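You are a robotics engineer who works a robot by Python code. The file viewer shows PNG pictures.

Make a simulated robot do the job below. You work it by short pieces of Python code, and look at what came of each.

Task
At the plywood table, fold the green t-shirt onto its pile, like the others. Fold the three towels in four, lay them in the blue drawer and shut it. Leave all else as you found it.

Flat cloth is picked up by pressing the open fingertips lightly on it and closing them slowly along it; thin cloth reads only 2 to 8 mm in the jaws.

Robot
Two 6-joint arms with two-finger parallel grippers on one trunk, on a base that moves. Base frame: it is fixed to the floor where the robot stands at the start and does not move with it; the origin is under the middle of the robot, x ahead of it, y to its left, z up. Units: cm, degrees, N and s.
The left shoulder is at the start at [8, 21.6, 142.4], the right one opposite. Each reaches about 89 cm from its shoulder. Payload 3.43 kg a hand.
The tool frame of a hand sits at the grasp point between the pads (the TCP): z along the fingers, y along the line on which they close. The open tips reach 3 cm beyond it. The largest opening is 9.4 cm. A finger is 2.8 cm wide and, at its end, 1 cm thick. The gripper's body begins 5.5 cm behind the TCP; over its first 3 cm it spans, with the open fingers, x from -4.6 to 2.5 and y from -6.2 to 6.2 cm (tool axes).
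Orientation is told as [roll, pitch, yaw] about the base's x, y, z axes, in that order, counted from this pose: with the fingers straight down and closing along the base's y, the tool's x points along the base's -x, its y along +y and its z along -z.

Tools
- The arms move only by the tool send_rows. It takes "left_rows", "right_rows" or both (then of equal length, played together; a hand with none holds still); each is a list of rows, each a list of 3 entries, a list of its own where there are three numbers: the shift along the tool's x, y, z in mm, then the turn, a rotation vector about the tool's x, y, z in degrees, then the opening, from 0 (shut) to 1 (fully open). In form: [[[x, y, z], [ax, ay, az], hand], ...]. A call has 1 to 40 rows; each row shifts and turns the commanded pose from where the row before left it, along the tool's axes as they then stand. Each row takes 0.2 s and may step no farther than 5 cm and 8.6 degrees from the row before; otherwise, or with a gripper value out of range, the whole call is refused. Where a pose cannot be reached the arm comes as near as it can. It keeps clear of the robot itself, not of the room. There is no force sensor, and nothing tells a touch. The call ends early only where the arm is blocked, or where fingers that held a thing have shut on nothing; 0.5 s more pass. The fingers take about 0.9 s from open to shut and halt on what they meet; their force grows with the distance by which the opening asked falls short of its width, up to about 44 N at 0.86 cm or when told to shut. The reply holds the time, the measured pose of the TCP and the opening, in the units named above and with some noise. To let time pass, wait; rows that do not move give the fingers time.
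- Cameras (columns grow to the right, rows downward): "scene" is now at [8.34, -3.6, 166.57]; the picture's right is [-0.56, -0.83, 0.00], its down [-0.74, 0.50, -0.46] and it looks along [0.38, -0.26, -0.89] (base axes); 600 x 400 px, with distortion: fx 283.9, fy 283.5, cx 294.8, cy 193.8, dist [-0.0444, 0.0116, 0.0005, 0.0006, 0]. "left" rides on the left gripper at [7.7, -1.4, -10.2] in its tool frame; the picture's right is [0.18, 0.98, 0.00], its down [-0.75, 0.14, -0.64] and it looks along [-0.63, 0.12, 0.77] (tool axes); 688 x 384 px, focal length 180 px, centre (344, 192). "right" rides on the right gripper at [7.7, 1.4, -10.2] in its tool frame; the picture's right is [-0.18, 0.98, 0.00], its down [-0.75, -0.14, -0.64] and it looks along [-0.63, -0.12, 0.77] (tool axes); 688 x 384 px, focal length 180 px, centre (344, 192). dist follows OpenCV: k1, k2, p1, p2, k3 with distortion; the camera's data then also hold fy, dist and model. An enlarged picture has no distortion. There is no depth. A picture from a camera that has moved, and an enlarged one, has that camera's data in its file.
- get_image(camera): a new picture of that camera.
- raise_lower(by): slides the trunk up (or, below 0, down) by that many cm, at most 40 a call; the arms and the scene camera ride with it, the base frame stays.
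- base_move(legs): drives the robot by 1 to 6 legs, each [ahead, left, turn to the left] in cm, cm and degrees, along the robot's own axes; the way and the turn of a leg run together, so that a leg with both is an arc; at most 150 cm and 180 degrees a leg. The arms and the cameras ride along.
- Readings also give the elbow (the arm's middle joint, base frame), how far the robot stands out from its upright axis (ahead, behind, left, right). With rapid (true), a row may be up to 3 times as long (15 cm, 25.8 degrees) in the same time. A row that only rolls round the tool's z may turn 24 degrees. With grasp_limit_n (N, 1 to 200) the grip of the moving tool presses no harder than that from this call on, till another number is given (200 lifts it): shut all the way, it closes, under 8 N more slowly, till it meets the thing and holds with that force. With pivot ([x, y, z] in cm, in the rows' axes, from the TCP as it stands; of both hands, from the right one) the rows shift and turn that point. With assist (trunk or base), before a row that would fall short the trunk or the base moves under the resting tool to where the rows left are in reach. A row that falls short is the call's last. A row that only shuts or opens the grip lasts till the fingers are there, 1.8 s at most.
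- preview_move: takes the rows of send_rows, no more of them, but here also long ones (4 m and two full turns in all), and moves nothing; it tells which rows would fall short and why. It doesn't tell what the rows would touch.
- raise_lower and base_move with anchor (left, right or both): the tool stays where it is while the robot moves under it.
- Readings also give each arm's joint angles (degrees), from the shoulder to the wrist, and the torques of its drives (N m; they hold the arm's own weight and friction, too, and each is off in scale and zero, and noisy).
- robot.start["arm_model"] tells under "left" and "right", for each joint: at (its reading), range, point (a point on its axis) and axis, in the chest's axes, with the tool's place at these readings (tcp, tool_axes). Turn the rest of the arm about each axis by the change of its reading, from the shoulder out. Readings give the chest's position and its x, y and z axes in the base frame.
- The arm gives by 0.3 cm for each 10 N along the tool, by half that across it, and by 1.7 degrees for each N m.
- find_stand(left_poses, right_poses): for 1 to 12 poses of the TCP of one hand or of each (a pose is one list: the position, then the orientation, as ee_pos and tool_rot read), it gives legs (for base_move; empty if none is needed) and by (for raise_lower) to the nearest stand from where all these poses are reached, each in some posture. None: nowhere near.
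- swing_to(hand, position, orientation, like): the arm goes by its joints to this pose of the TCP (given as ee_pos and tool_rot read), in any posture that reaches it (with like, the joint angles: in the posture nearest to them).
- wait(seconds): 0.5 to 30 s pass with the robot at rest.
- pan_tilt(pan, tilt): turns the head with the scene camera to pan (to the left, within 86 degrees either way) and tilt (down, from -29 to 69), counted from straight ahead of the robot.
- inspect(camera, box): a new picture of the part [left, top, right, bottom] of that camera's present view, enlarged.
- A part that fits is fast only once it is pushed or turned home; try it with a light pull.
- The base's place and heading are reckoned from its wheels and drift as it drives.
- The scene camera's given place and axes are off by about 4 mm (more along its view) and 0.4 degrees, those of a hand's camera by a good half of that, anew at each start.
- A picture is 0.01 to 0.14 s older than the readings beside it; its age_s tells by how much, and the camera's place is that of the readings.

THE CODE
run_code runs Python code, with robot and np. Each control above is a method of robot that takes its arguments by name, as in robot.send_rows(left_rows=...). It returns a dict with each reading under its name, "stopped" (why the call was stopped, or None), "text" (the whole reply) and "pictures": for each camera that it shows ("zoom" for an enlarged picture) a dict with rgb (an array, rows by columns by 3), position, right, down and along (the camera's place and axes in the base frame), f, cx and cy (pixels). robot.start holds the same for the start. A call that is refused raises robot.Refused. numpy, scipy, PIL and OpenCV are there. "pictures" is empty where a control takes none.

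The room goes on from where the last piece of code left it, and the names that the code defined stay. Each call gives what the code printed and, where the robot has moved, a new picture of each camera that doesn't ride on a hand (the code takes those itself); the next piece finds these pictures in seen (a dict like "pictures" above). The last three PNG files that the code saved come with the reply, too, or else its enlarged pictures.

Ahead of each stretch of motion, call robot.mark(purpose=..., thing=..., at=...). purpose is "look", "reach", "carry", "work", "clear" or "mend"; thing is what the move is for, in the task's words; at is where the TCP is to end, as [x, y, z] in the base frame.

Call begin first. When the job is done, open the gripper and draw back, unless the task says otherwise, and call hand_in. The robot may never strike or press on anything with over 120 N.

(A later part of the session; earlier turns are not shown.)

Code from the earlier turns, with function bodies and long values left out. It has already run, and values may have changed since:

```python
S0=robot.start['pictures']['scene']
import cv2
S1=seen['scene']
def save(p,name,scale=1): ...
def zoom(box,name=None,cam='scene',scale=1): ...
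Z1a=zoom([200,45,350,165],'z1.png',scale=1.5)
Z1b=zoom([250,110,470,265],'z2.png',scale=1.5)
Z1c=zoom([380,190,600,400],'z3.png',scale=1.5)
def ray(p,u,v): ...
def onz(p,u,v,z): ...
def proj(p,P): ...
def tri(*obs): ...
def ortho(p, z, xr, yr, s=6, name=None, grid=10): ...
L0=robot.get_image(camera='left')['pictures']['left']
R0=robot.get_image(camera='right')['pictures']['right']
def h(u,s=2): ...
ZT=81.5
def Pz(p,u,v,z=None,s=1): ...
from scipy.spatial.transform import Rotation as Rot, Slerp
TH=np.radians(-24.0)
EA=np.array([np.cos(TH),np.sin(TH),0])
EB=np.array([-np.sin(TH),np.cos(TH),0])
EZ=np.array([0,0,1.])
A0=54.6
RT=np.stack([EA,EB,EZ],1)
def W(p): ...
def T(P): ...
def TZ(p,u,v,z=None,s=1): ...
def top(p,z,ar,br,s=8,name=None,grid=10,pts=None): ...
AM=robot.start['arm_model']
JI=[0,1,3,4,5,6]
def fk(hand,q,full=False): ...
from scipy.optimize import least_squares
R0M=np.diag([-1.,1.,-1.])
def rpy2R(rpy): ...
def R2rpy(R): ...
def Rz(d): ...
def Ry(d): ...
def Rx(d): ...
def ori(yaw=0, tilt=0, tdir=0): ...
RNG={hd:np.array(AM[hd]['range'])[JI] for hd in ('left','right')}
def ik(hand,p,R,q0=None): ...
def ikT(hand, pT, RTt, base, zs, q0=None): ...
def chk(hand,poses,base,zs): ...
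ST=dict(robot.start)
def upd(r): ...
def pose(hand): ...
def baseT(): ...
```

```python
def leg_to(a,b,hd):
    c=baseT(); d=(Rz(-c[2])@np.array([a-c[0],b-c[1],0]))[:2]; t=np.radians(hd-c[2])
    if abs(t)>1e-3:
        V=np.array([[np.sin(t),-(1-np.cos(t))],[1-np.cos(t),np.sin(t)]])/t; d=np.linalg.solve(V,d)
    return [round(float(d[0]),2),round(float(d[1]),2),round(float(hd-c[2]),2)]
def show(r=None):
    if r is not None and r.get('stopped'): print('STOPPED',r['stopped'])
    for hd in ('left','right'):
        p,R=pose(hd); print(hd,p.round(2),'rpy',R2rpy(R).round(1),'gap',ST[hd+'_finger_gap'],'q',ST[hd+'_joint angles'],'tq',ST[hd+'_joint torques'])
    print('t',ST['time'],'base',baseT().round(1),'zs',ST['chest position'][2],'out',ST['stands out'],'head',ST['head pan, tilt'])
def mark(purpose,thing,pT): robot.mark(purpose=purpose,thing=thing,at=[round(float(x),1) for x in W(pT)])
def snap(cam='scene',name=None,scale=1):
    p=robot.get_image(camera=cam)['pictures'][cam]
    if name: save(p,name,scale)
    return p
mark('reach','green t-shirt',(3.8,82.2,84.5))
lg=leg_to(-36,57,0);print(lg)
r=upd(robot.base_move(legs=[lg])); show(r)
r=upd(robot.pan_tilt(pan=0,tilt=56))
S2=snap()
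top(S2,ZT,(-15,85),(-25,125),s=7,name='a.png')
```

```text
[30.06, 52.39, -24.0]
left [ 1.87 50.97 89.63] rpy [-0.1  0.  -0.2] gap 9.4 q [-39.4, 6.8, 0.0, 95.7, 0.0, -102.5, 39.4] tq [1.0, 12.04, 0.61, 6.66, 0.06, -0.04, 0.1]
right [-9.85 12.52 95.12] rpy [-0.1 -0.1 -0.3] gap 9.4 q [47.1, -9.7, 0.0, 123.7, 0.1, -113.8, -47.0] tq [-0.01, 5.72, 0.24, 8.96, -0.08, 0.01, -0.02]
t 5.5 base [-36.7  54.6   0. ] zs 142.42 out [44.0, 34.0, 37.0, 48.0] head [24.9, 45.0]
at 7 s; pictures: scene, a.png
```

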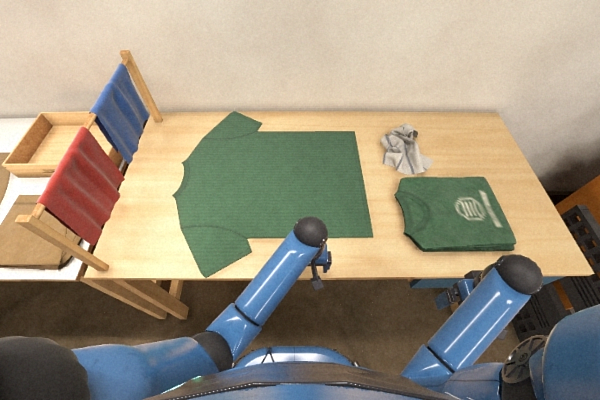

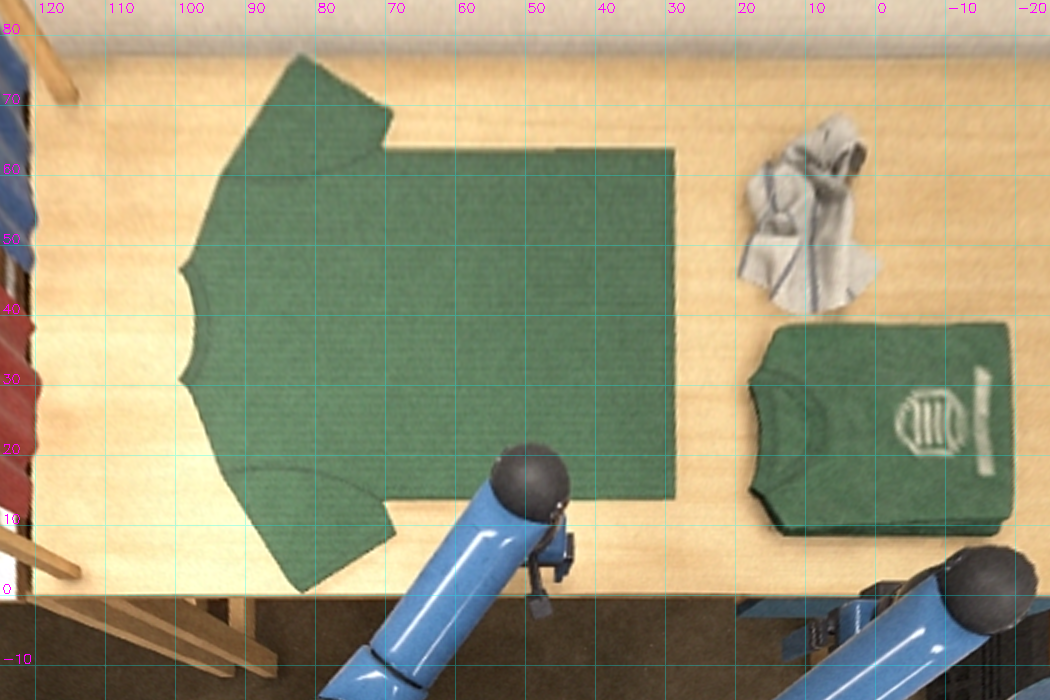

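```python
from scipy.interpolate import PchipInterpolator
CMD={};GRIP={'left':1.0,'right':1.0}
def sync(hands=('left','right')):
    for hd in hands: CMD[hd]=pose(hd)
sync()
def plan(left=None,right=None,v=4.0,w=7.8,ease=True,nmin=1):
    H={k:x for k,x in (('left',left),('right',right)) if x}
    n=max(len(x) for x in H.values()); D={}
    for hd,wps in H.items():
        P=[np.array(CMD[hd][0],float)];Rs=[CMD[hd][1]];G=[GRIP[hd]]
        wps=list(wps)+[(None,None,None)]*(n-len(wps))
        for wp in wps:
            wp=tuple(wp)+(None,)*(3-len(wp))
            P.append(P[-1] if wp[0] is None else np.array(wp[0],float));Rs.append(Rs[-1] if wp[1] is None else wp[1]);G.append(G[-1] if wp[2] is None else wp[2]/9.4)
        D[hd]=(np.array(P),Rs,np.array(G))
    vs=np.broadcast_to(v,(n,))
    c=[max(max(np.linalg.norm(P[i+1]-P[i])/vs[i],np.degrees(Rot.from_matrix(Rs[i].T@Rs[i+1]).magnitude())/w,0.3) for P,Rs,G in D.values()) for i in range(n)]
    s=np.r_[0,np.cumsum(c)]
    N=max(nmin,int(np.ceil(s[-1]+(1 if ease and s[-1]>2 else 0))))
    while True:
        wt=np.ones(N)
        if ease and N>3: wt[0]=wt[-1]=0.5
        ss=np.minimum(np.r_[0,np.cumsum(wt)]/wt.sum()*s[-1],s[-1])
        out={};ok=True;path={}
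        for hd,(P,Rs,G) in D.items():
            pp=PchipInterpolator(s,P)(ss) if n>1 else P[0]+np.outer(ss/s[-1],P[1]-P[0])
            RR=Slerp(s,Rot.from_matrix(np.array(Rs)))(ss).as_matrix(); gg=np.interp(ss,s,G)
            rows=[]
            for i in range(N):
                d=RR[i].T@(pp[i+1]-pp[i])*10; rv=np.degrees(Rot.from_matrix(RR[i].T@RR[i+1]).as_rotvec())
                if np.linalg.norm(d)>49 or np.linalg.norm(rv)>8.5: ok=False
                rows.append([[round(float(x),3) for x in d],[round(float(x),3) for x in rv],round(float(np.clip(gg[i+1],0,1)),4)])
            out[hd]=rows;path[hd]=(pp,RR,gg)
        if ok: return out,path
        N+=1
def curq(hd): return np.array(ST[hd+'_joint angles'])[JI]
def sim(path,verbose=False,base=None,zs=None):
    base=baseT() if base is None else base; zs=ST['chest position'][2] if zs is None else zs; res={}
    for hd,(pp,RR,gg) in path.items():
        q=curq(hd);worst=0;Q=[];PT=[]
        for i in range(len(pp)):
            q,e,pts=ikT(hd,pp[i],RR[i],base,zs,q);worst=max(worst,e);Q.append(q);PT.append(pts+[pp[i]])
            if verbose or e>0.3: print(' ',hd,i,pp[i].round(1),'err %.1f'%e,q.round(0))
        Q=np.array(Q);PT=np.array(PT);res[hd]=PT
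        print(hd,'rows',len(pp)-1,'worst %.2f'%worst,'qmin',Q.min(0).round(0),'qmax',Q.max(0).round(0),'max dq',np.abs(np.diff(Q,axis=0)).max().round(0),'elbow zmin %.0f amax %.0f'%(PT[:,2,2].min(),PT[:,2,0].max()))
    if len(res)==2:
        t=np.linspace(0,1,8)[:,None];m=1e9
        for A,B in zip(res['left'],res['right']):
            f=lambda X:np.vstack([X[2]+(X[4]-X[2])*t,X[4]+(X[6]-X[4])*t])
            m=min(m,np.linalg.norm(f(A)[:,None]-f(B)[None],axis=-1).min())
        print('arm-arm axis distance min %.1f'%m)
def go(left=None,right=None,dry=False,quiet=False,extra={},**kw):
    rows,path=plan(left,right,**kw)
    if dry:
        sim(path)
        if len(next(iter(rows.values())))<=40:
            print('preview:',robot.preview_move(**{k+'_rows':x for k,x in rows.items()})['text'][:700])
        return
    N=len(next(iter(rows.values())));k=int(np.ceil(N/40));cut=np.linspace(0,N,k+1).astype(int)
    for i0,i1 in zip(cut[:-1],cut[1:]):
        r=upd(robot.send_rows(**{k+'_rows':x[i0:i1] for k,x in rows.items()},**extra))
        for hd in rows: CMD[hd]=(path[hd][0][i1],path[hd][1][i1]);GRIP[hd]=float(path[hd][2][i1])
        if r['stopped']:
            print('STOPPED:',r['stopped']);print(r['text'][:600]);sync(list(rows));break
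    if not quiet:
        for hd in rows:
            p,R=pose(hd);print(hd,'at',p.round(2),'off',(p-CMD[hd][0]).round(2),'rot off %.1f'%np.degrees(Rot.from_matrix(R.T@CMD[hd][1]).magnitude()),'gap',ST[hd+'_finger_gap'],'tq',ST[hd+'_joint torques'])
    return r
za=zoom([185,240,245,285],'a.png',scale=1.5)
zb=zoom([340,210,400,250],'b.png',scale=1.5)
L=[((3.8,81.3,90),ori(90),4.2)];R_=[((17,30.3,90),ori(90),4.2)]
go(L,R_,dry=True)
```

```text
left rows 13 worst 0.00 qmin [ -40.   -5.   96.   -0. -105.   39.] qmax [   9.    7.  110.    0. -103.   81.] max dq 5.0 elbow zmin 106 amax -23
right rows 13 worst 0.00 qmin [   3.  -10.   83.    0. -114.  -93.] qmax [  48.   17.  124.    0. -100.  -47.] max dq 5.0 elbow zmin 106 amax -15
arm-arm axis distance min 33.0
preview: every row is in reach
at 7 s; pictures: scene, a.png, b.png
```

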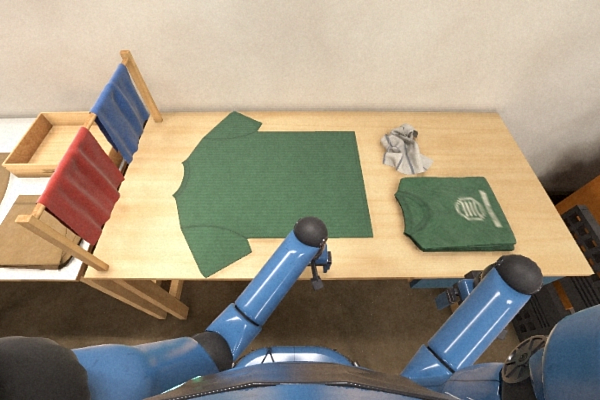

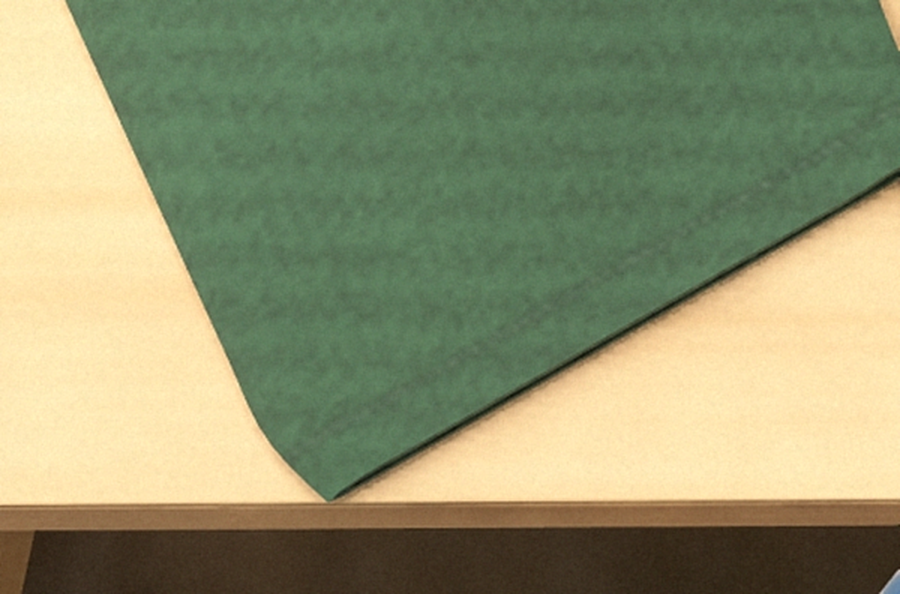

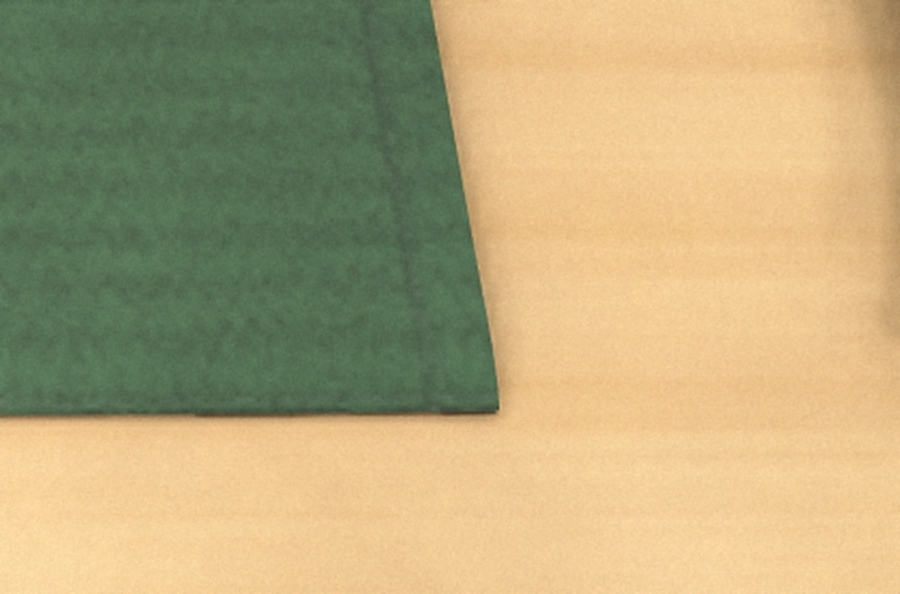

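```python
mark('reach','green t-shirt: near sleeve and hem corner',(3.8,81.3,84.5))
go(L,R_)
Lp=snap('left','a.png',2);Rp=snap('right','b.png',2)
```

```text
left at [ 3.84 81.22 89.97] off [ 0.04 -0.08 -0.03] rot off 0.3 gap 4.1 tq [0.7, 8.38, 0.53, 6.8, -0.08, -0.04, 0.09]
right at [16.97 30.34 89.94] off [-0.03  0.04 -0.06] rot off 0.2 gap 4.1 tq [0.21, 15.28, 0.24, 8.96, -0.02, 0.13, 0.01]
at 10 s; pictures: scene, a.png, b.png
```

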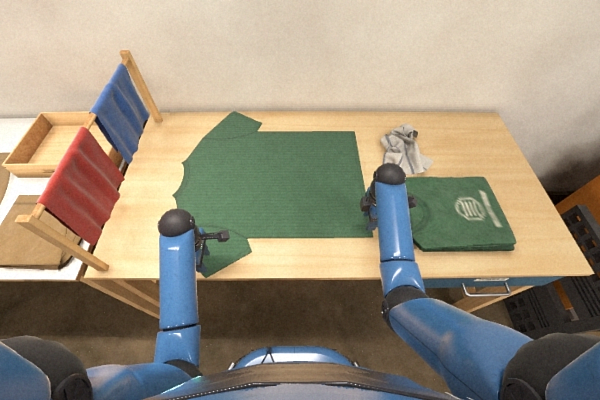

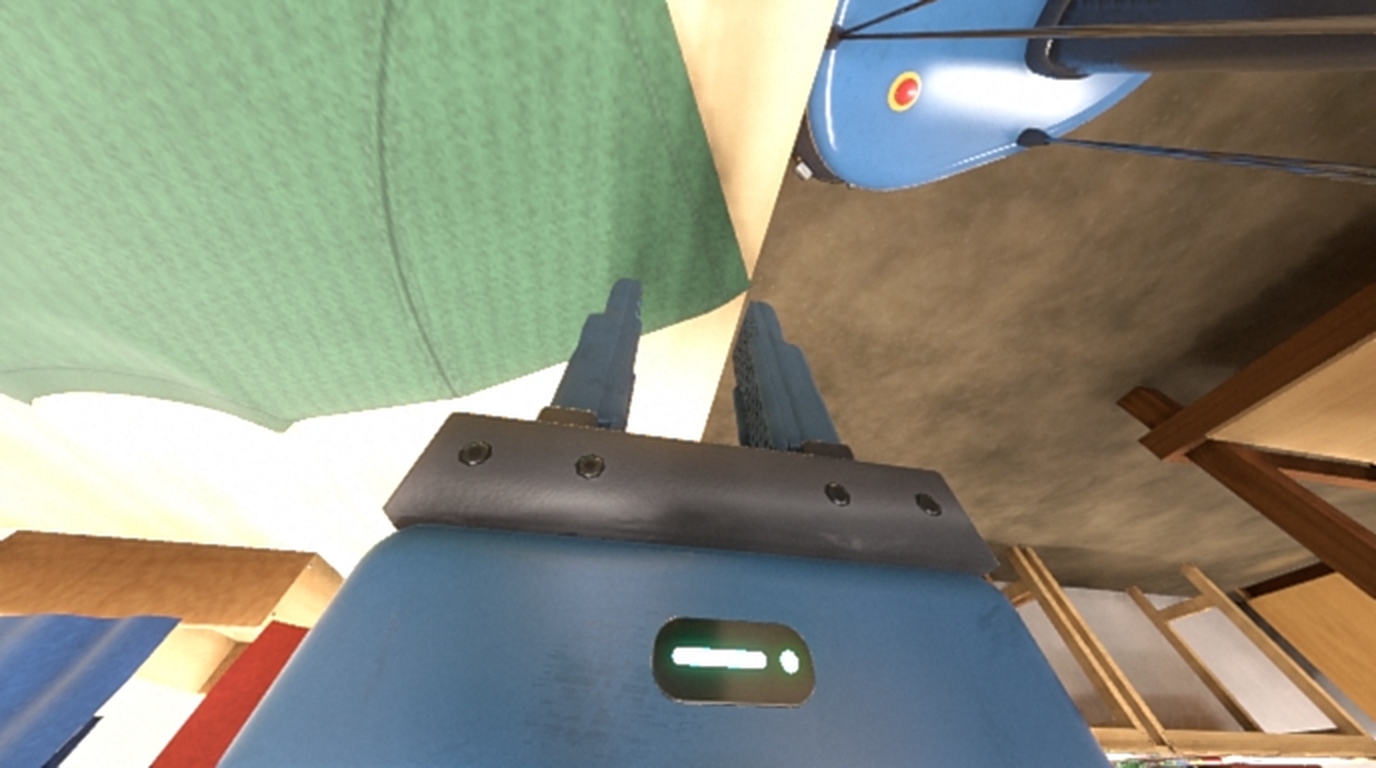

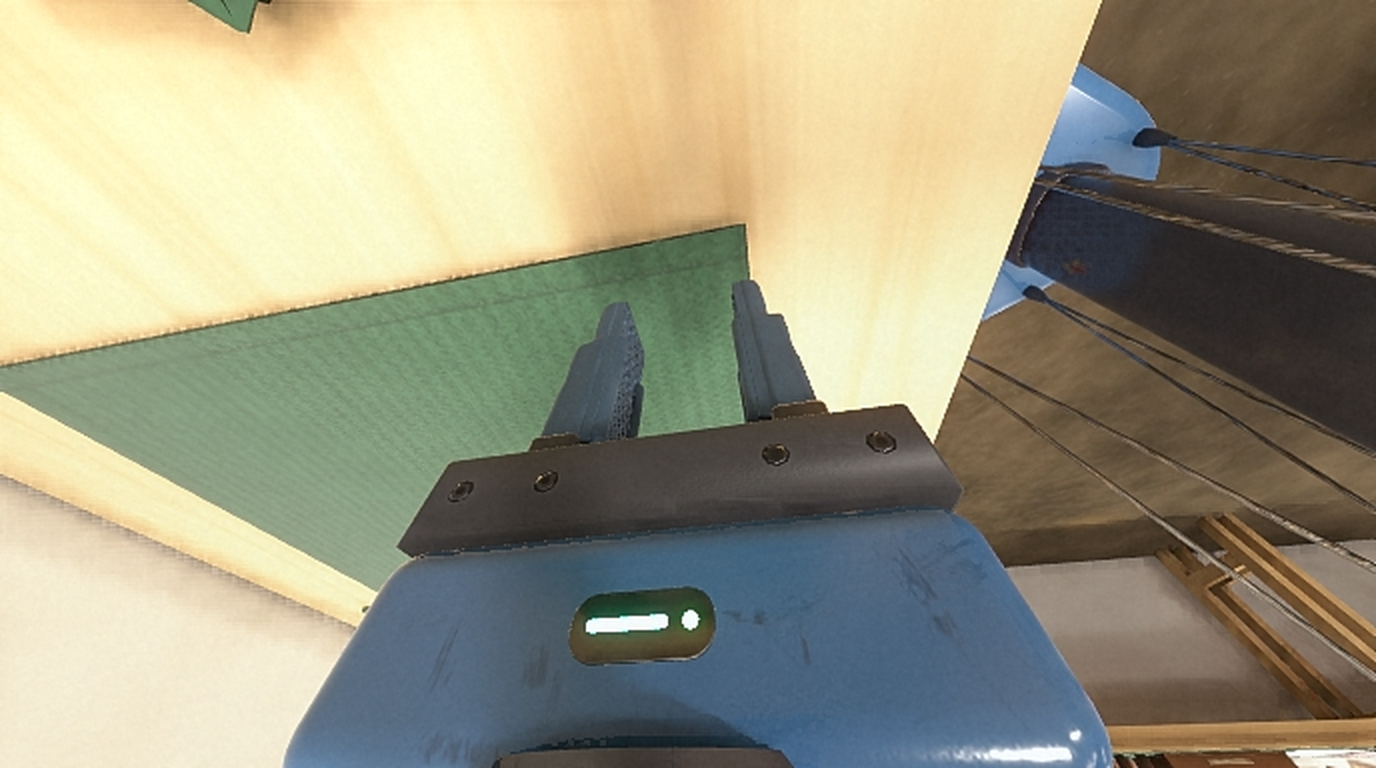

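```python
def triT(*o):
    X,e=tri(*o); return T(X).round(2),e
print('sleeve tip',triT((za,h(330,1.5),h(500,1.5)),(Lp,h(750),h(288))))
print('hem',triT((zb,h(498,1.5),h(411,1.5)),(Rp,h(745),h(224))))
print('neckN',triT((S2,173.5,195),(Lp,h(284),h(431))))
for z in (81,81.5,82): print(z,TZ(Lp,750,288,z,2),TZ(za,330,500,z,1.5),TZ(Rp,745,224,z,2),TZ(zb,498,411,z,1.5),'edge',TZ(Lp,835,0,z,2),TZ(Lp,702,440,z,2),TZ(Rp,1102,0,z,2),TZ(Rp,935,440,z,2))
# front stay: planes from both cameras
def plane(p,a,b):
    o,d1=ray(p,h(a[0]),h(a[1]));_,d2=ray(p,h(b[0]),h(b[1]));n=np.cross(d1,d2);return n,n@o
n1,c1=plane(Lp,(840,36),(1370,24));n2,c2=plane(Rp,(1045,178),(1370,268))
for z in (30,60,81.5,100): print(z,T(np.linalg.solve([n1,n2,EZ],[c1,c2,z])).round(1)-[*baseT()[:2],0])
```

```text
sleeve tip (array([ 0.23, 81.79, 80.97]), [0.15, 0.15])
hem (array([13.66, 28.44, 81.19]), [0.14, 0.14])
neckN (array([30.91, 98.63, 81.71]), [0.31, 0.31])
81 [ 0.2 81.6 81. ] [ 0.3 81.9 81. ] [13.7 28.6 81. ] [13.6 28.3 81. ] edge [ 0.4 70.3 81. ] [ 0.2 94.8 81. ] [ 0.2 23.2 81. ] [ 0.2 47.9 81. ]
81.5 [ 0.4 81.4 81.5] [ 0.1 81.8 81.5] [13.8 28.4 81.5] [13.4 28.4 81.5] edge [ 0.6 70.4 81.5] [ 0.4 94.2 81.5] [ 0.6 23.2 81.5] [ 0.6 47.2 81.5]
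82 [ 0.5 81.2 82. ] [-0.  81.6 82. ] [13.8 28.3 82. ] [13.2 28.6 82. ] edge [ 0.7 70.4 82. ] [ 0.5 93.6 82. ] [ 1.  23.2 82. ] [ 1.  46.5 82. ]
30 [-27.00646586   0.53980773  30.        ]
60 [-29.80646586   1.83980773  60.        ]
81.5 [-31.70646586   2.73980773  81.5       ]
100 [-33.40646586   3.63980773 100.        ]
at 10 s; pictures: none, as the robot has not moved
```

```python
ZT=81.0
go([((3.8,81.5,84.6),)],[((16.8,30.2,84.6),)],v=2.0)
for z in (84.1,83.7):
    go([((3.8,81.5,z),)],[((16.8,30.2,z),)],v=0.5)
```

```text
left at [ 3.77 81.46 85.21] off [-0.03 -0.04  0.61] rot off 0.4 gap 4.08 tq [1.63, 2.29, 0.66, 0.77, -0.36, -0.61, 0.04]
right at [16.79 30.24 85.23] off [-0.01  0.04  0.63] rot off 0.5 gap 4.1 tq [0.35, 8.3, 0.29, 3.04, -0.19, -0.9, -0.06]
left at [ 3.78 81.48 85.19] off [-0.02 -0.02  1.09] rot off 0.5 gap 4.08 tq [1.88, 0.02, 0.62, -2.13, -0.44, 0.15, 0.06]
right at [16.8  30.26 85.21] off [-0.    0.06  1.11] rot off 0.7 gap 4.1 tq [0.65, 4.49, 0.22, -0.57, -0.26, -0.07, 0.02]
left at [ 3.8  81.49 85.18] off [-0.   -0.01  1.48] rot off 0.4 gap 4.08 tq [1.75, -2.11, 0.61, -4.64, -0.57, 0.69, 0.07]
right at [16.81 30.25 85.2 ] off [0.01 0.05 1.5 ] rot off 0.6 gap 4.1 tq [1.05, 1.23, 0.21, -2.74, -0.27, 0.7, -0.04]
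at 12 s; pictures: scene
```

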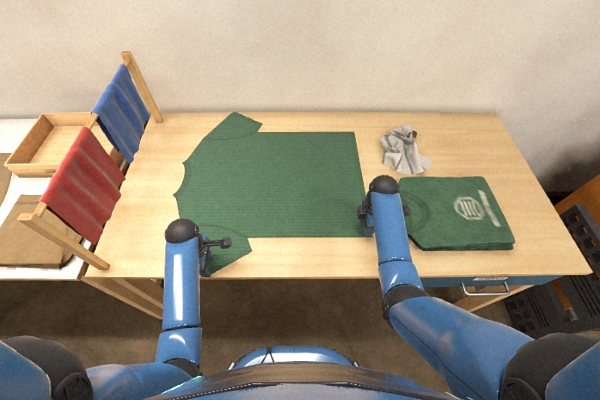

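```python
ZT=82.0; ZP=84.95
go([((3.8,81.5,ZP),)],[((16.8,30.2,ZP),)],v=1.0)
mark('work','green t-shirt: pinch near side',(3.8,81.5,ZP))
def grip(hands,to,n=7,hold=2,quiet=False,**extra):
    rows={}
    for hd in hands:
        t=to[hd] if isinstance(to,dict) else to
        gs=list(np.linspace(GRIP[hd],t/9.4,n+1)[1:])+[t/9.4]*hold
        rows[hd+'_rows']=[[[0,0,0],[0,0,0],round(float(g),4)] for g in gs]; GRIP[hd]=t/9.4
    r=upd(robot.send_rows(**rows,**extra))
    if r['stopped']: print('STOPPED',r['stopped'])
    if not quiet: print({hd:(ST[hd+'_finger_gap'],(pose(hd)[0]-CMD[hd][0]).round(2)) for hd in hands},'t',ST['time'])
    return r
BOTH=('left','right')
grip(BOTH,0,n=6,hold=1)
Lp=snap('left','a.png',2);Rp=snap('right','b.png',2)
```

```text
left at [ 3.82 81.48 85.22] off [ 0.02 -0.02  0.27] rot off 0.1 gap 4.08 tq [0.71, 6.01, 0.59, 4.2, -0.28, 0.63, 0.18]
right at [16.83 30.25 85.24] off [0.03 0.05 0.29] rot off 0.2 gap 4.1 tq [1.0, 11.03, 0.22, 5.43, -0.01, 0.34, -0.1]
{'left': (0.33, array([-0.01,  0.03,  0.29])), 'right': (0.4, array([0.01, 0.03, 0.31]))} t 15.9
at 16 s; pictures: scene, a.png, b.png
```

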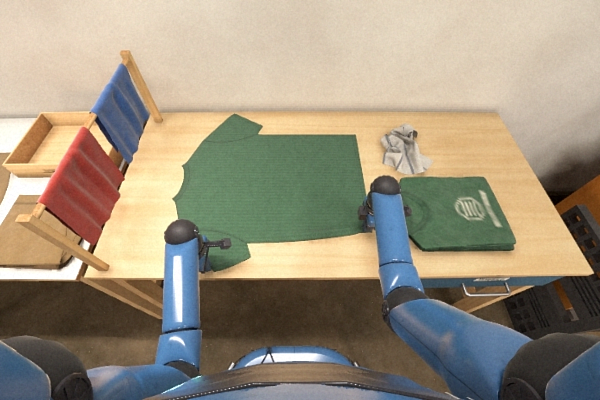

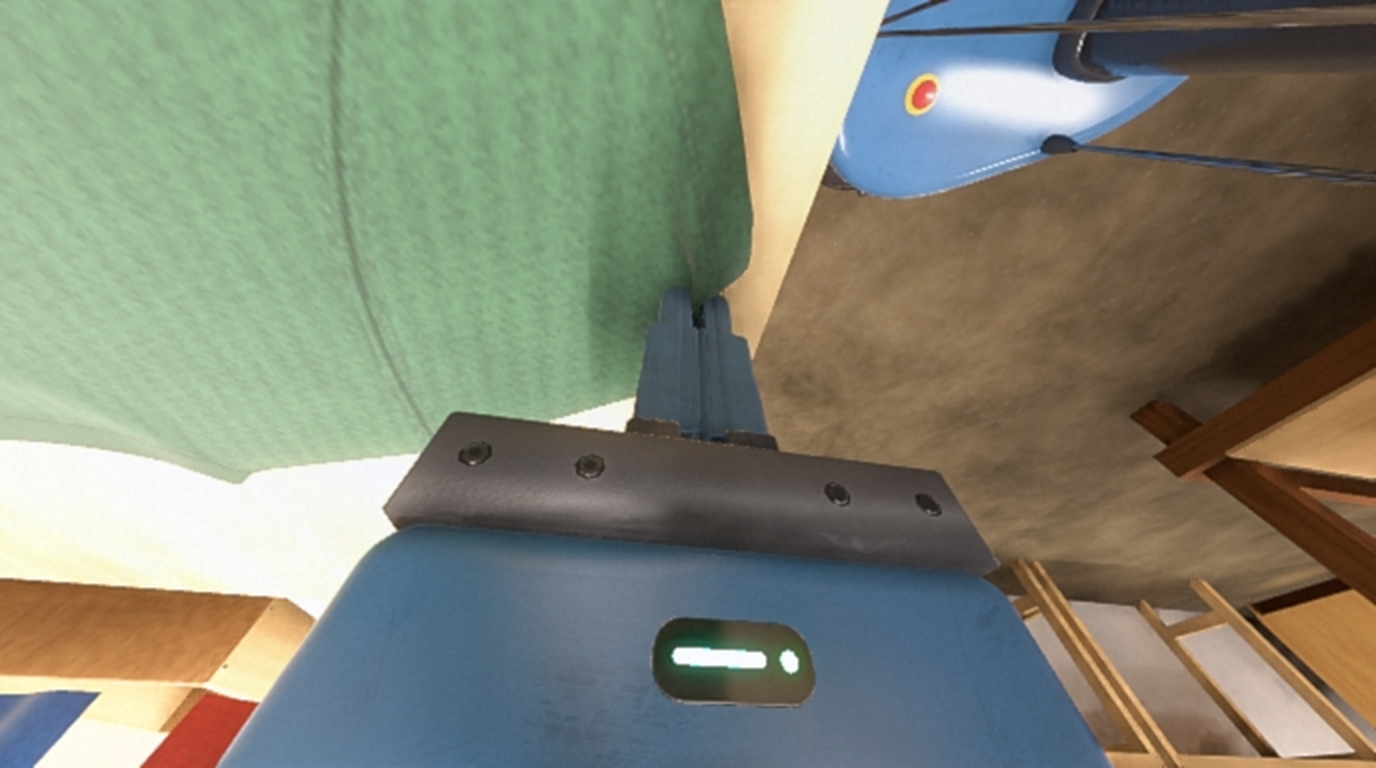

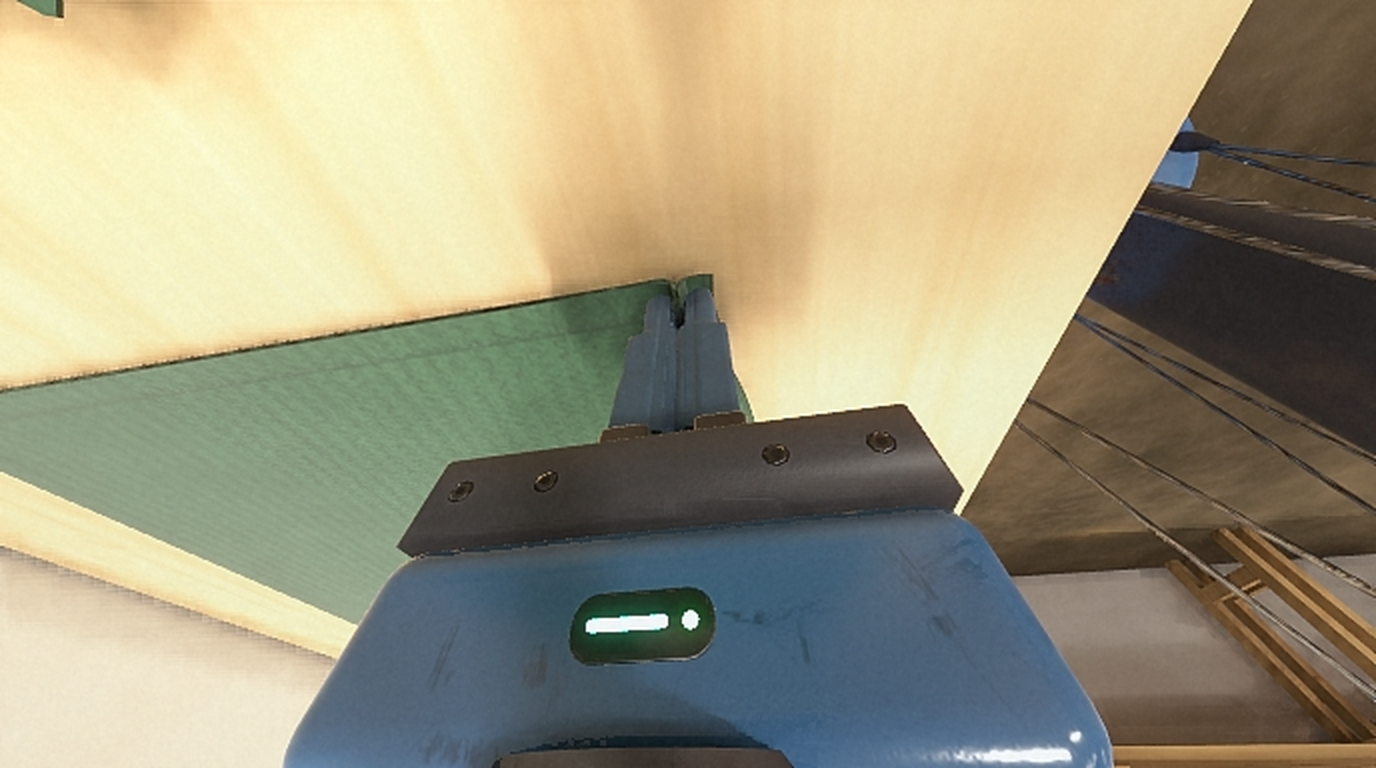

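```python
b0=np.array([*baseT()[:2],0])
for z in (20,25,30,35):
    print(z,TZ(Lp,1058,143,z,2)-b0,TZ(Lp,878,33,z,2)-b0,TZ(Rp,1188,141,z,2)-b0, TZ(Lp,1058,60,z,2)-b0)
a=zoom([200,300,400,400],'a.png',scale=1.5)
b=zoom([400,0,688,190],'b.png',cam='left',scale=1.5)
print(robot.find_stand(left_poses=[[*W((55,82,85)),*R2rpy(RT@ori(90))]],right_poses=[[*W((42,30,85)),*R2rpy(RT@ori(90))]]))
```

```text
20 [-22.50646586  15.03980773  20.        ] [15.39353414  8.23980773 20.        ] [-31.00646586  -8.46019227  20.        ] [-13.60646586   5.73980773  20.        ]
25 [-18.20646586  15.23980773  25.        ] [17.09353414  8.93980773 25.        ] [-25.50646586 -10.06019227  25.        ] [-9.90646586  6.63980773 25.        ]
30 [-14.00646586  15.53980773  30.        ] [18.89353414  9.63980773 30.        ] [-20.00646586 -11.56019227  30.        ] [-6.20646586  7.53980773 30.        ]
35 [-9.70646586 15.83980773 35.        ] [20.69353414 10.43980773 35.        ] [-14.50646586 -13.16019227  35.        ] [-2.50646586  8.43980773 35.        ]
{'stopped': None, 'text': 'legs: [[22.5, 0.0, 0.0], [0.0, 0.0, -15.0]]\nby: -20.0', 'legs': [[22.5, 0.0, 0.0], [0.0, 0.0, -15.0]], 'by': -20.0, 'pictures': {}}
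at 16 s; pictures: scene, a.png, b.png
```

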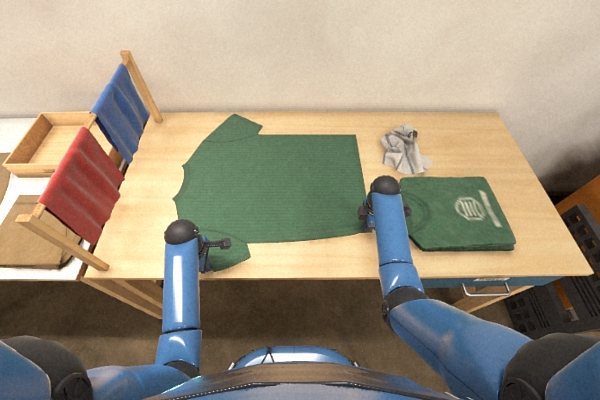

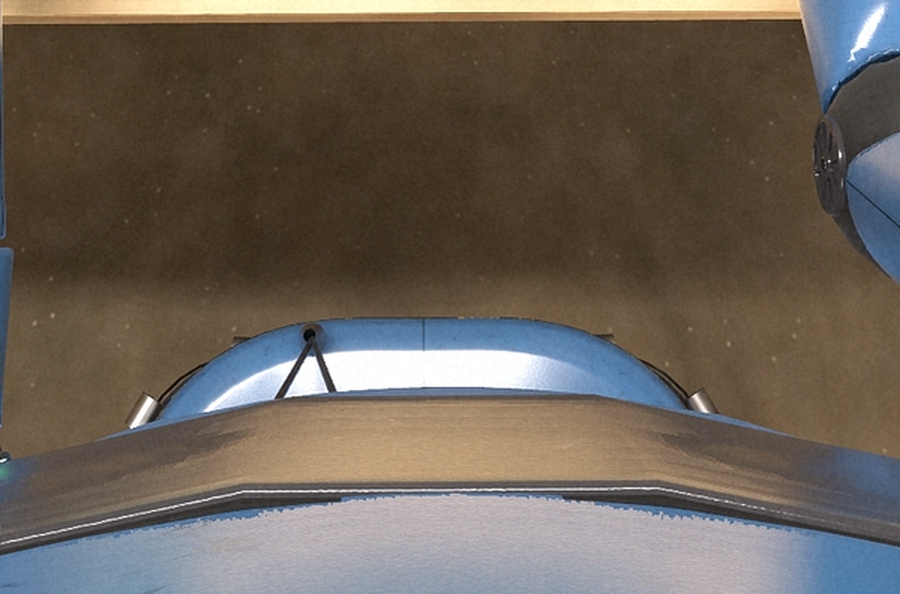

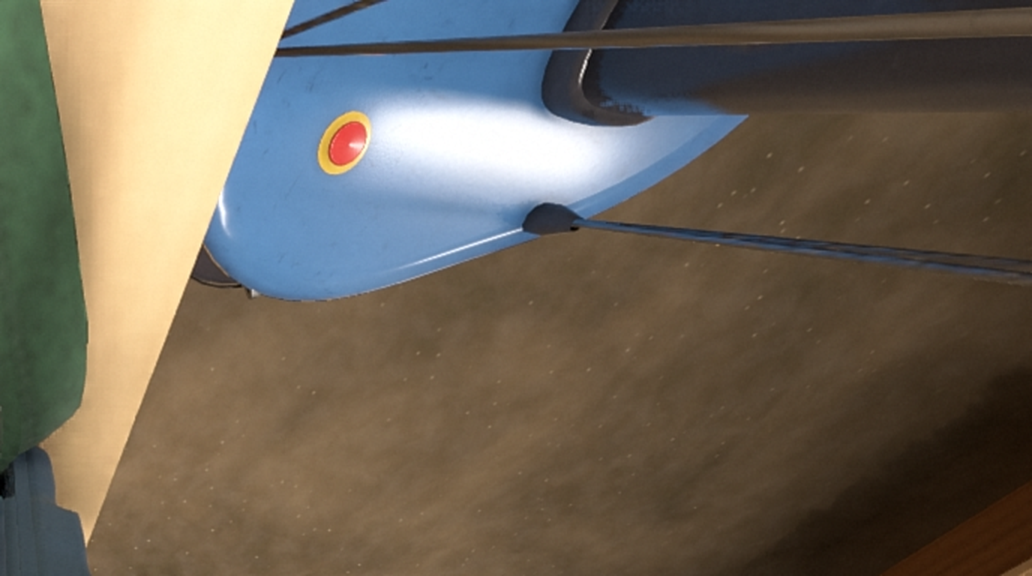

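```python
mark('work','green t-shirt: draw it nearer and fold the near side in',(-14.5,81.5,89))
L=[((2.8,81.5,87),),((-14.2,81.5,89),)];R_=[((15.8,30.2,86.5),),((-1.0,30.2,87.5),)]
go(L,R_,dry=True,v=2.2)
go(L,R_,v=2.2)
S=snap()
top(S,ZT,(-20,70),(5,115),s=9,name='a.png',grid=5)
Lp=snap('left','b.png',1.5);Rp=snap('right','c.png',1.5)
```

```text
left rows 10 worst 0.00 qmin [   9.  -33.  100.   -0. -101.   70.] qmax [ 20.  -4. 129.  -0. -96.  81.] max dq 5.0 elbow zmin 106 amax -28
right rows 10 worst 0.00 qmin [   4.  -12.   74.    0. -100.  -96.] qmax [  6.  16. 112.   0. -91. -94.] max dq 4.0 elbow zmin 106 amax -15
arm-arm axis distance min 38.9
preview: left hand would fall short: row 9, 10 (row 9: the arm would meet the robot's body; short by 0.4 cm and 0.0 degrees; no clear posture reaches the last pose from here; it does with the base 7.1 cm ahead and 7.1 to the left; it does with the tool turned by [6.0, 14.0, 0.0] degrees about the base axes; with assist the robot looks for a place from which the rows are in reach)
left at [-12.27  81.46  88.95] off [ 1.93 -0.04 -0.05] rot off 0.2 gap 0.33 tq [0.85, 0.88, 0.58, 6.31, -0.08, -0.13, 0.11]
right at [ 0.4  30.19 87.52] off [ 1.4  -0.01  0.02] rot off 0.4 gap 0.4 tq [0.63, 5.69, 0.24, 9.34, -0.08, -0.18, -0.07]
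at 19 s; pictures: scene, a.png, b.png, c.png
```

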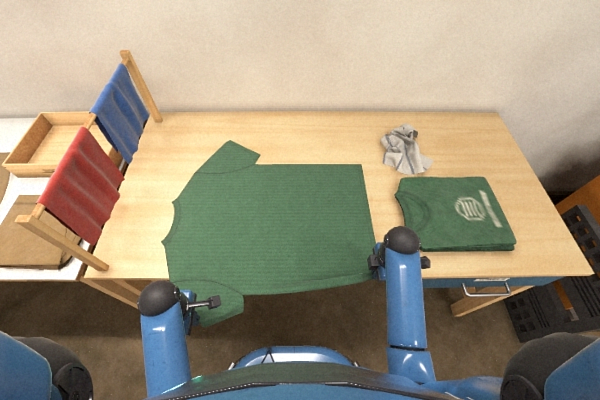

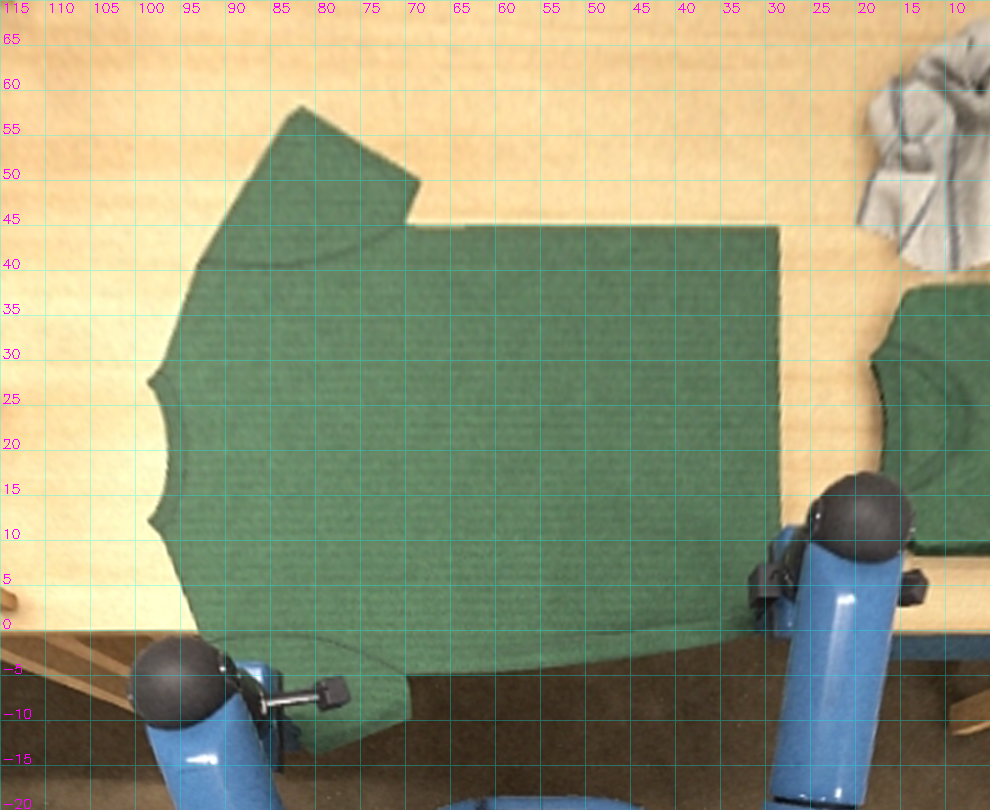

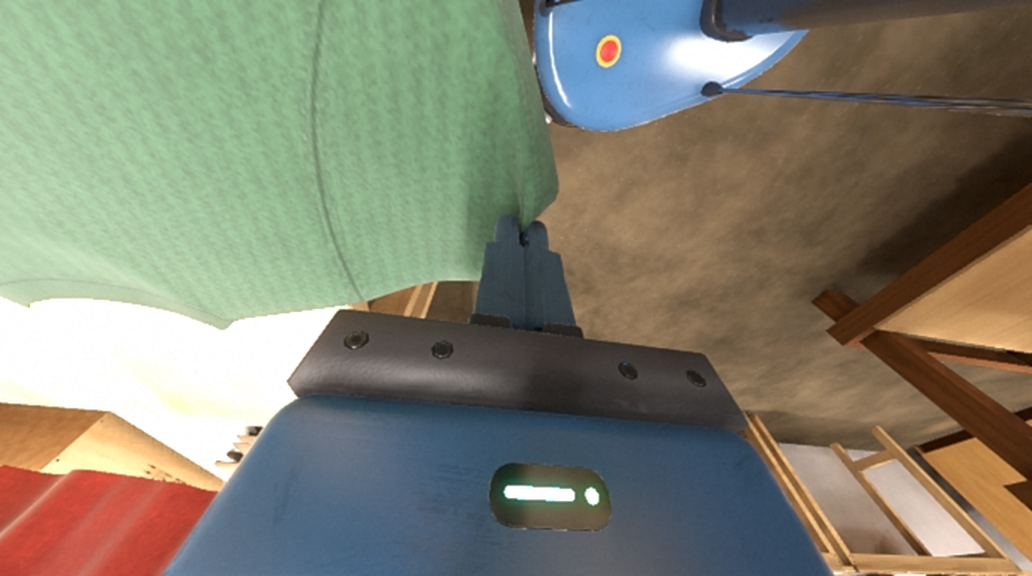

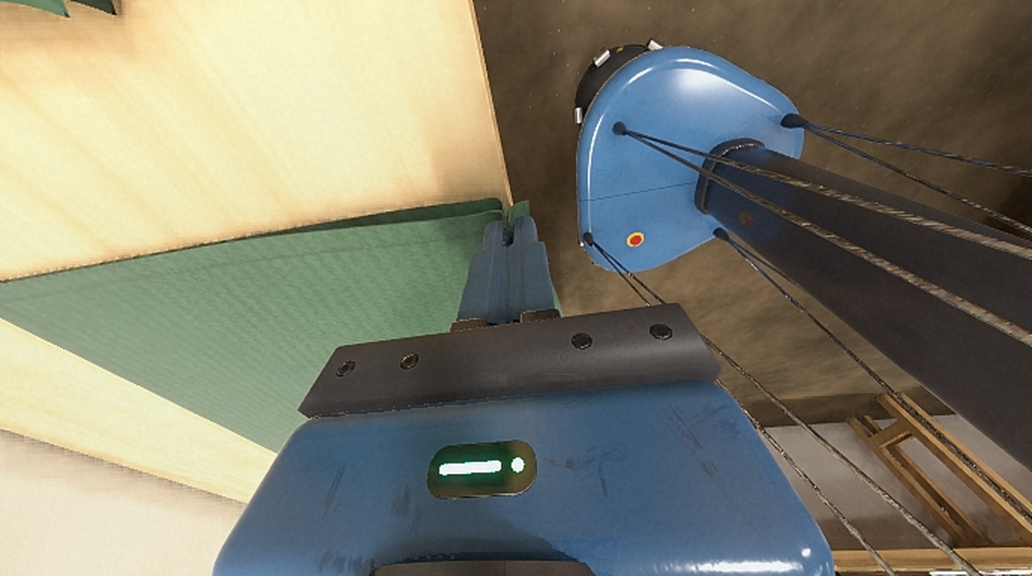

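```python
sync()
_go=go
def go(left=None,right=None,dry=False,quiet=False,extra={},force=False,**kw):
    rows,path=plan(left,right,**kw)
    N=len(next(iter(rows.values())));k=int(np.ceil(N/40));cut=np.linspace(0,N,k+1).astype(int)
    if dry:
        sim(path)
        print('preview:',robot.preview_move(**{k+'_rows':x[:40] for k,x in rows.items()})['text'][:700]); return
    for i0,i1 in zip(cut[:-1],cut[1:]):
        args={k+'_rows':x[i0:i1] for k,x in rows.items()}
        t=robot.preview_move(**args)['text']
        if 'every row is in reach' not in t and not force: raise RuntimeError('preview: '+t)
        r=upd(robot.send_rows(**args,**extra))
        for hd in rows: CMD[hd]=(path[hd][0][i1],path[hd][1][i1]);GRIP[hd]=float(path[hd][2][i1])
        ex=[l for l in r['text'].split('\n') if not l.startswith(('time','left_','right_','trunk travel','robot x','stands out','chest','head pan'))]
        if ex: print('NOTE',ex)
        if r['stopped']:
            sync(list(rows)); raise RuntimeError('STOPPED: '+str(r['stopped']))
    if not quiet:
        for hd in rows:
            p,R=pose(hd);print(hd,'at',p.round(2),'off',(p-CMD[hd][0]).round(2),'rot off %.1f'%np.degrees(Rot.from_matrix(R.T@CMD[hd][1]).magnitude()),'gap',ST[hd+'_finger_gap'],'tq',ST[hd+'_joint torques'])
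    return r
L=[((-6.5,81.5,96),),((6,81.5,100.5),),((18,81.5,96),),((24.2,81.5,88.2),)]
R_=[((2.4,30.2,89.3),),((6.2,30.2,90.5),),((9.8,30.2,89.6),),((11.8,30.2,87.6),)]
go(L,R_,dry=True,v=2.8)
print(ST['text'])
```

```text
left 5 [-4.2 81.5 97.4] err 0.9 [  12.  -15.  131.    0. -115.   78.]
  left 6 [-1.7 81.5 98.6] err 1.8 [  11.  -11.  129.    0. -115.   79.]
  left 7 [ 0.9 81.5 99.6] err 2.5 [  10.   -7.  127.    0. -115.   80.]
  left 8 [  3.6  81.5 100.3] err 2.9 [   9.   -3.  123.    0. -115.   81.]
  left 9 [  6.2  81.5 100.5] err 3.0 [   9.    1.  119.    0. -115.   81.]
  left 10 [  8.8  81.5 100.2] err 2.5 [   8.    5.  114.    0. -115.   82.]
  left 11 [11.4 81.5 99.4] err 1.6 [   8.   10.  107.    0. -115.   83.]
left rows 18 worst 2.95 qmin [   6.  -30.   58.    0. -115.   72.] qmax [ 18.  30. 132.   0. -89.  84.] max dq 9.0 elbow zmin 106 amax -7
right rows 18 worst 0.00 qmin [   4.  -10.   91.    0. -105.  -96.] qmax [  6.   8. 111.   0. -98. -94.] max dq 2.0 elbow zmin 106 amax -20
arm-arm axis distance min 40.0
preview: left hand would fall short: row 5, 6, 7, 8, 9 (row 5: joint 5 at its end (1 is at the shoulder); short by 1.8 cm and 0.0 degrees; another posture of the arm reaches the last pose; with assist the robot looks for a place from which the rows are in reach)
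time: 18.9
left_ee_pos: [71.8, 57.2, 88.95]
left_tool_rot: [0.0, 0.1, 66.2]
left_finger_gap: 0.33
left_joint angles: [17.8, -29.5, 0.0, 126.9, 0.1, -97.4, 72.7]
left_joint torques: [0.85, 0.88, 0.58, 6.31, -0.08, -0.13, 0.11]
left_elbow: [40.0, 60.8, 109.1]
left hand out of reach, approached as far as the arm can: row 9 (row 9: the arm would meet the robot's body; short by 0.4 cm and 0.0 degrees)
right_ee_pos: [62.52, 5.21, 87.52]
right_tool_rot: [-0.2, -0.3, 66.1]
right_finger_gap: 0.4
right_joint angles: [5.7, -9.6, 0.0, 109.8, 0.3, -100.0, -96.0]
right_joint torques: [0.63, 5.69, 0.24, 9.34, -0.08, -0.18, -0.07]
right_elbow: [34.7, 21.1, 106.1]
left joints allow a turn about the tool's z of: [240.0, -100.0]
right joints allow a turn about the tool's z of: [260.0, -70.0]
trunk travel left (down, up): [-75.6, 8.4]
robot x, y, heading: [38.54, 42.57, -24.0]
stands out: [42.0, 34.0, 37.0, 35.0]
chest position: [38.42, 42.79, 142.42]
chest axes: [[0.9121, -0.41, -0.0004], [0.41, 0.9121, -0.0001], [0.0004, -0.0001, 1.0]]
head pan, tilt: [-0.1, 56.0]
at 19 s; pictures: scene
```

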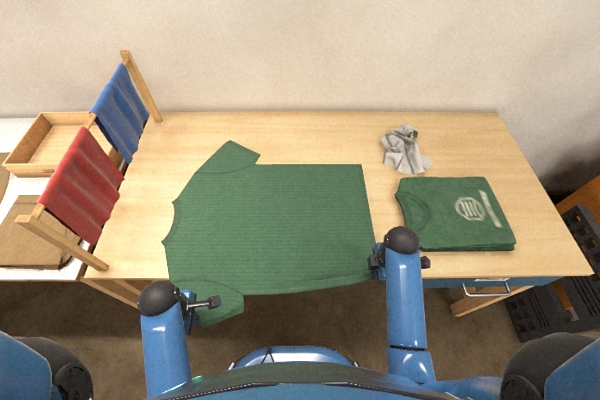

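```python
def tip(p,R,g=None): return (np.array(p,float)-3*R[:,2],R,g)
L=[tip((-6.5,81.5,93),ori(90,8)),tip((6,81.5,97),ori(90,11)),tip((18,81.5,93),ori(90,0)),tip((24.2,81.5,85.0),ori(90,-15))]
R_=[tip((2.4,30.2,86.3),ori(90)),tip((6.2,30.2,87.5),ori(90,-3)),tip((9.8,30.2,86.6),ori(90,-7)),tip((11.8,30.2,84.6),ori(90,-12))]
go(L,R_,dry=True,v=2.8)
go(L,R_,v=2.8)
S=snap()
top(S,ZT,(-10,65),(15,110),s=10,name='a.png',grid=5)
Lp=snap('left','b.png',1.5);Rp=snap('right','c.png',1.5)
```

```text
left rows 18 worst 0.22 qmin [   5.  -30.   12.   -1. -113.   72.] qmax [ 18.  54. 136.   2. -81.  85.] max dq 25.0 elbow zmin 106 amax 3
right rows 18 worst 0.00 qmin [   4.  -10.   79.   -1. -109.  -96.] qmax [   6.   16.  110.    0. -100.  -94.] max dq 3.0 elbow zmin 106 amax -15
arm-arm axis distance min 40.0
preview: every row is in reach
NOTE ["left joints allow a turn about the tool's z of: [250.0, -80.0]", "right joints allow a turn about the tool's z of: [260.0, -70.0]"]
left at [24.82 81.39 88.03] off [-0.15 -0.11  0.13] rot off 0.3 gap 0.3 tq [1.01, 22.37, 0.56, 5.53, -0.07, -0.44, 0.12]
right at [12.58 30.22 87.48] off [ 0.15  0.02 -0.05] rot off 0.5 gap 0.4 tq [0.2, 14.43, 0.29, 9.18, -0.09, -0.45, -0.04]
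at 24 s; pictures: scene, a.png, b.png, c.png
```

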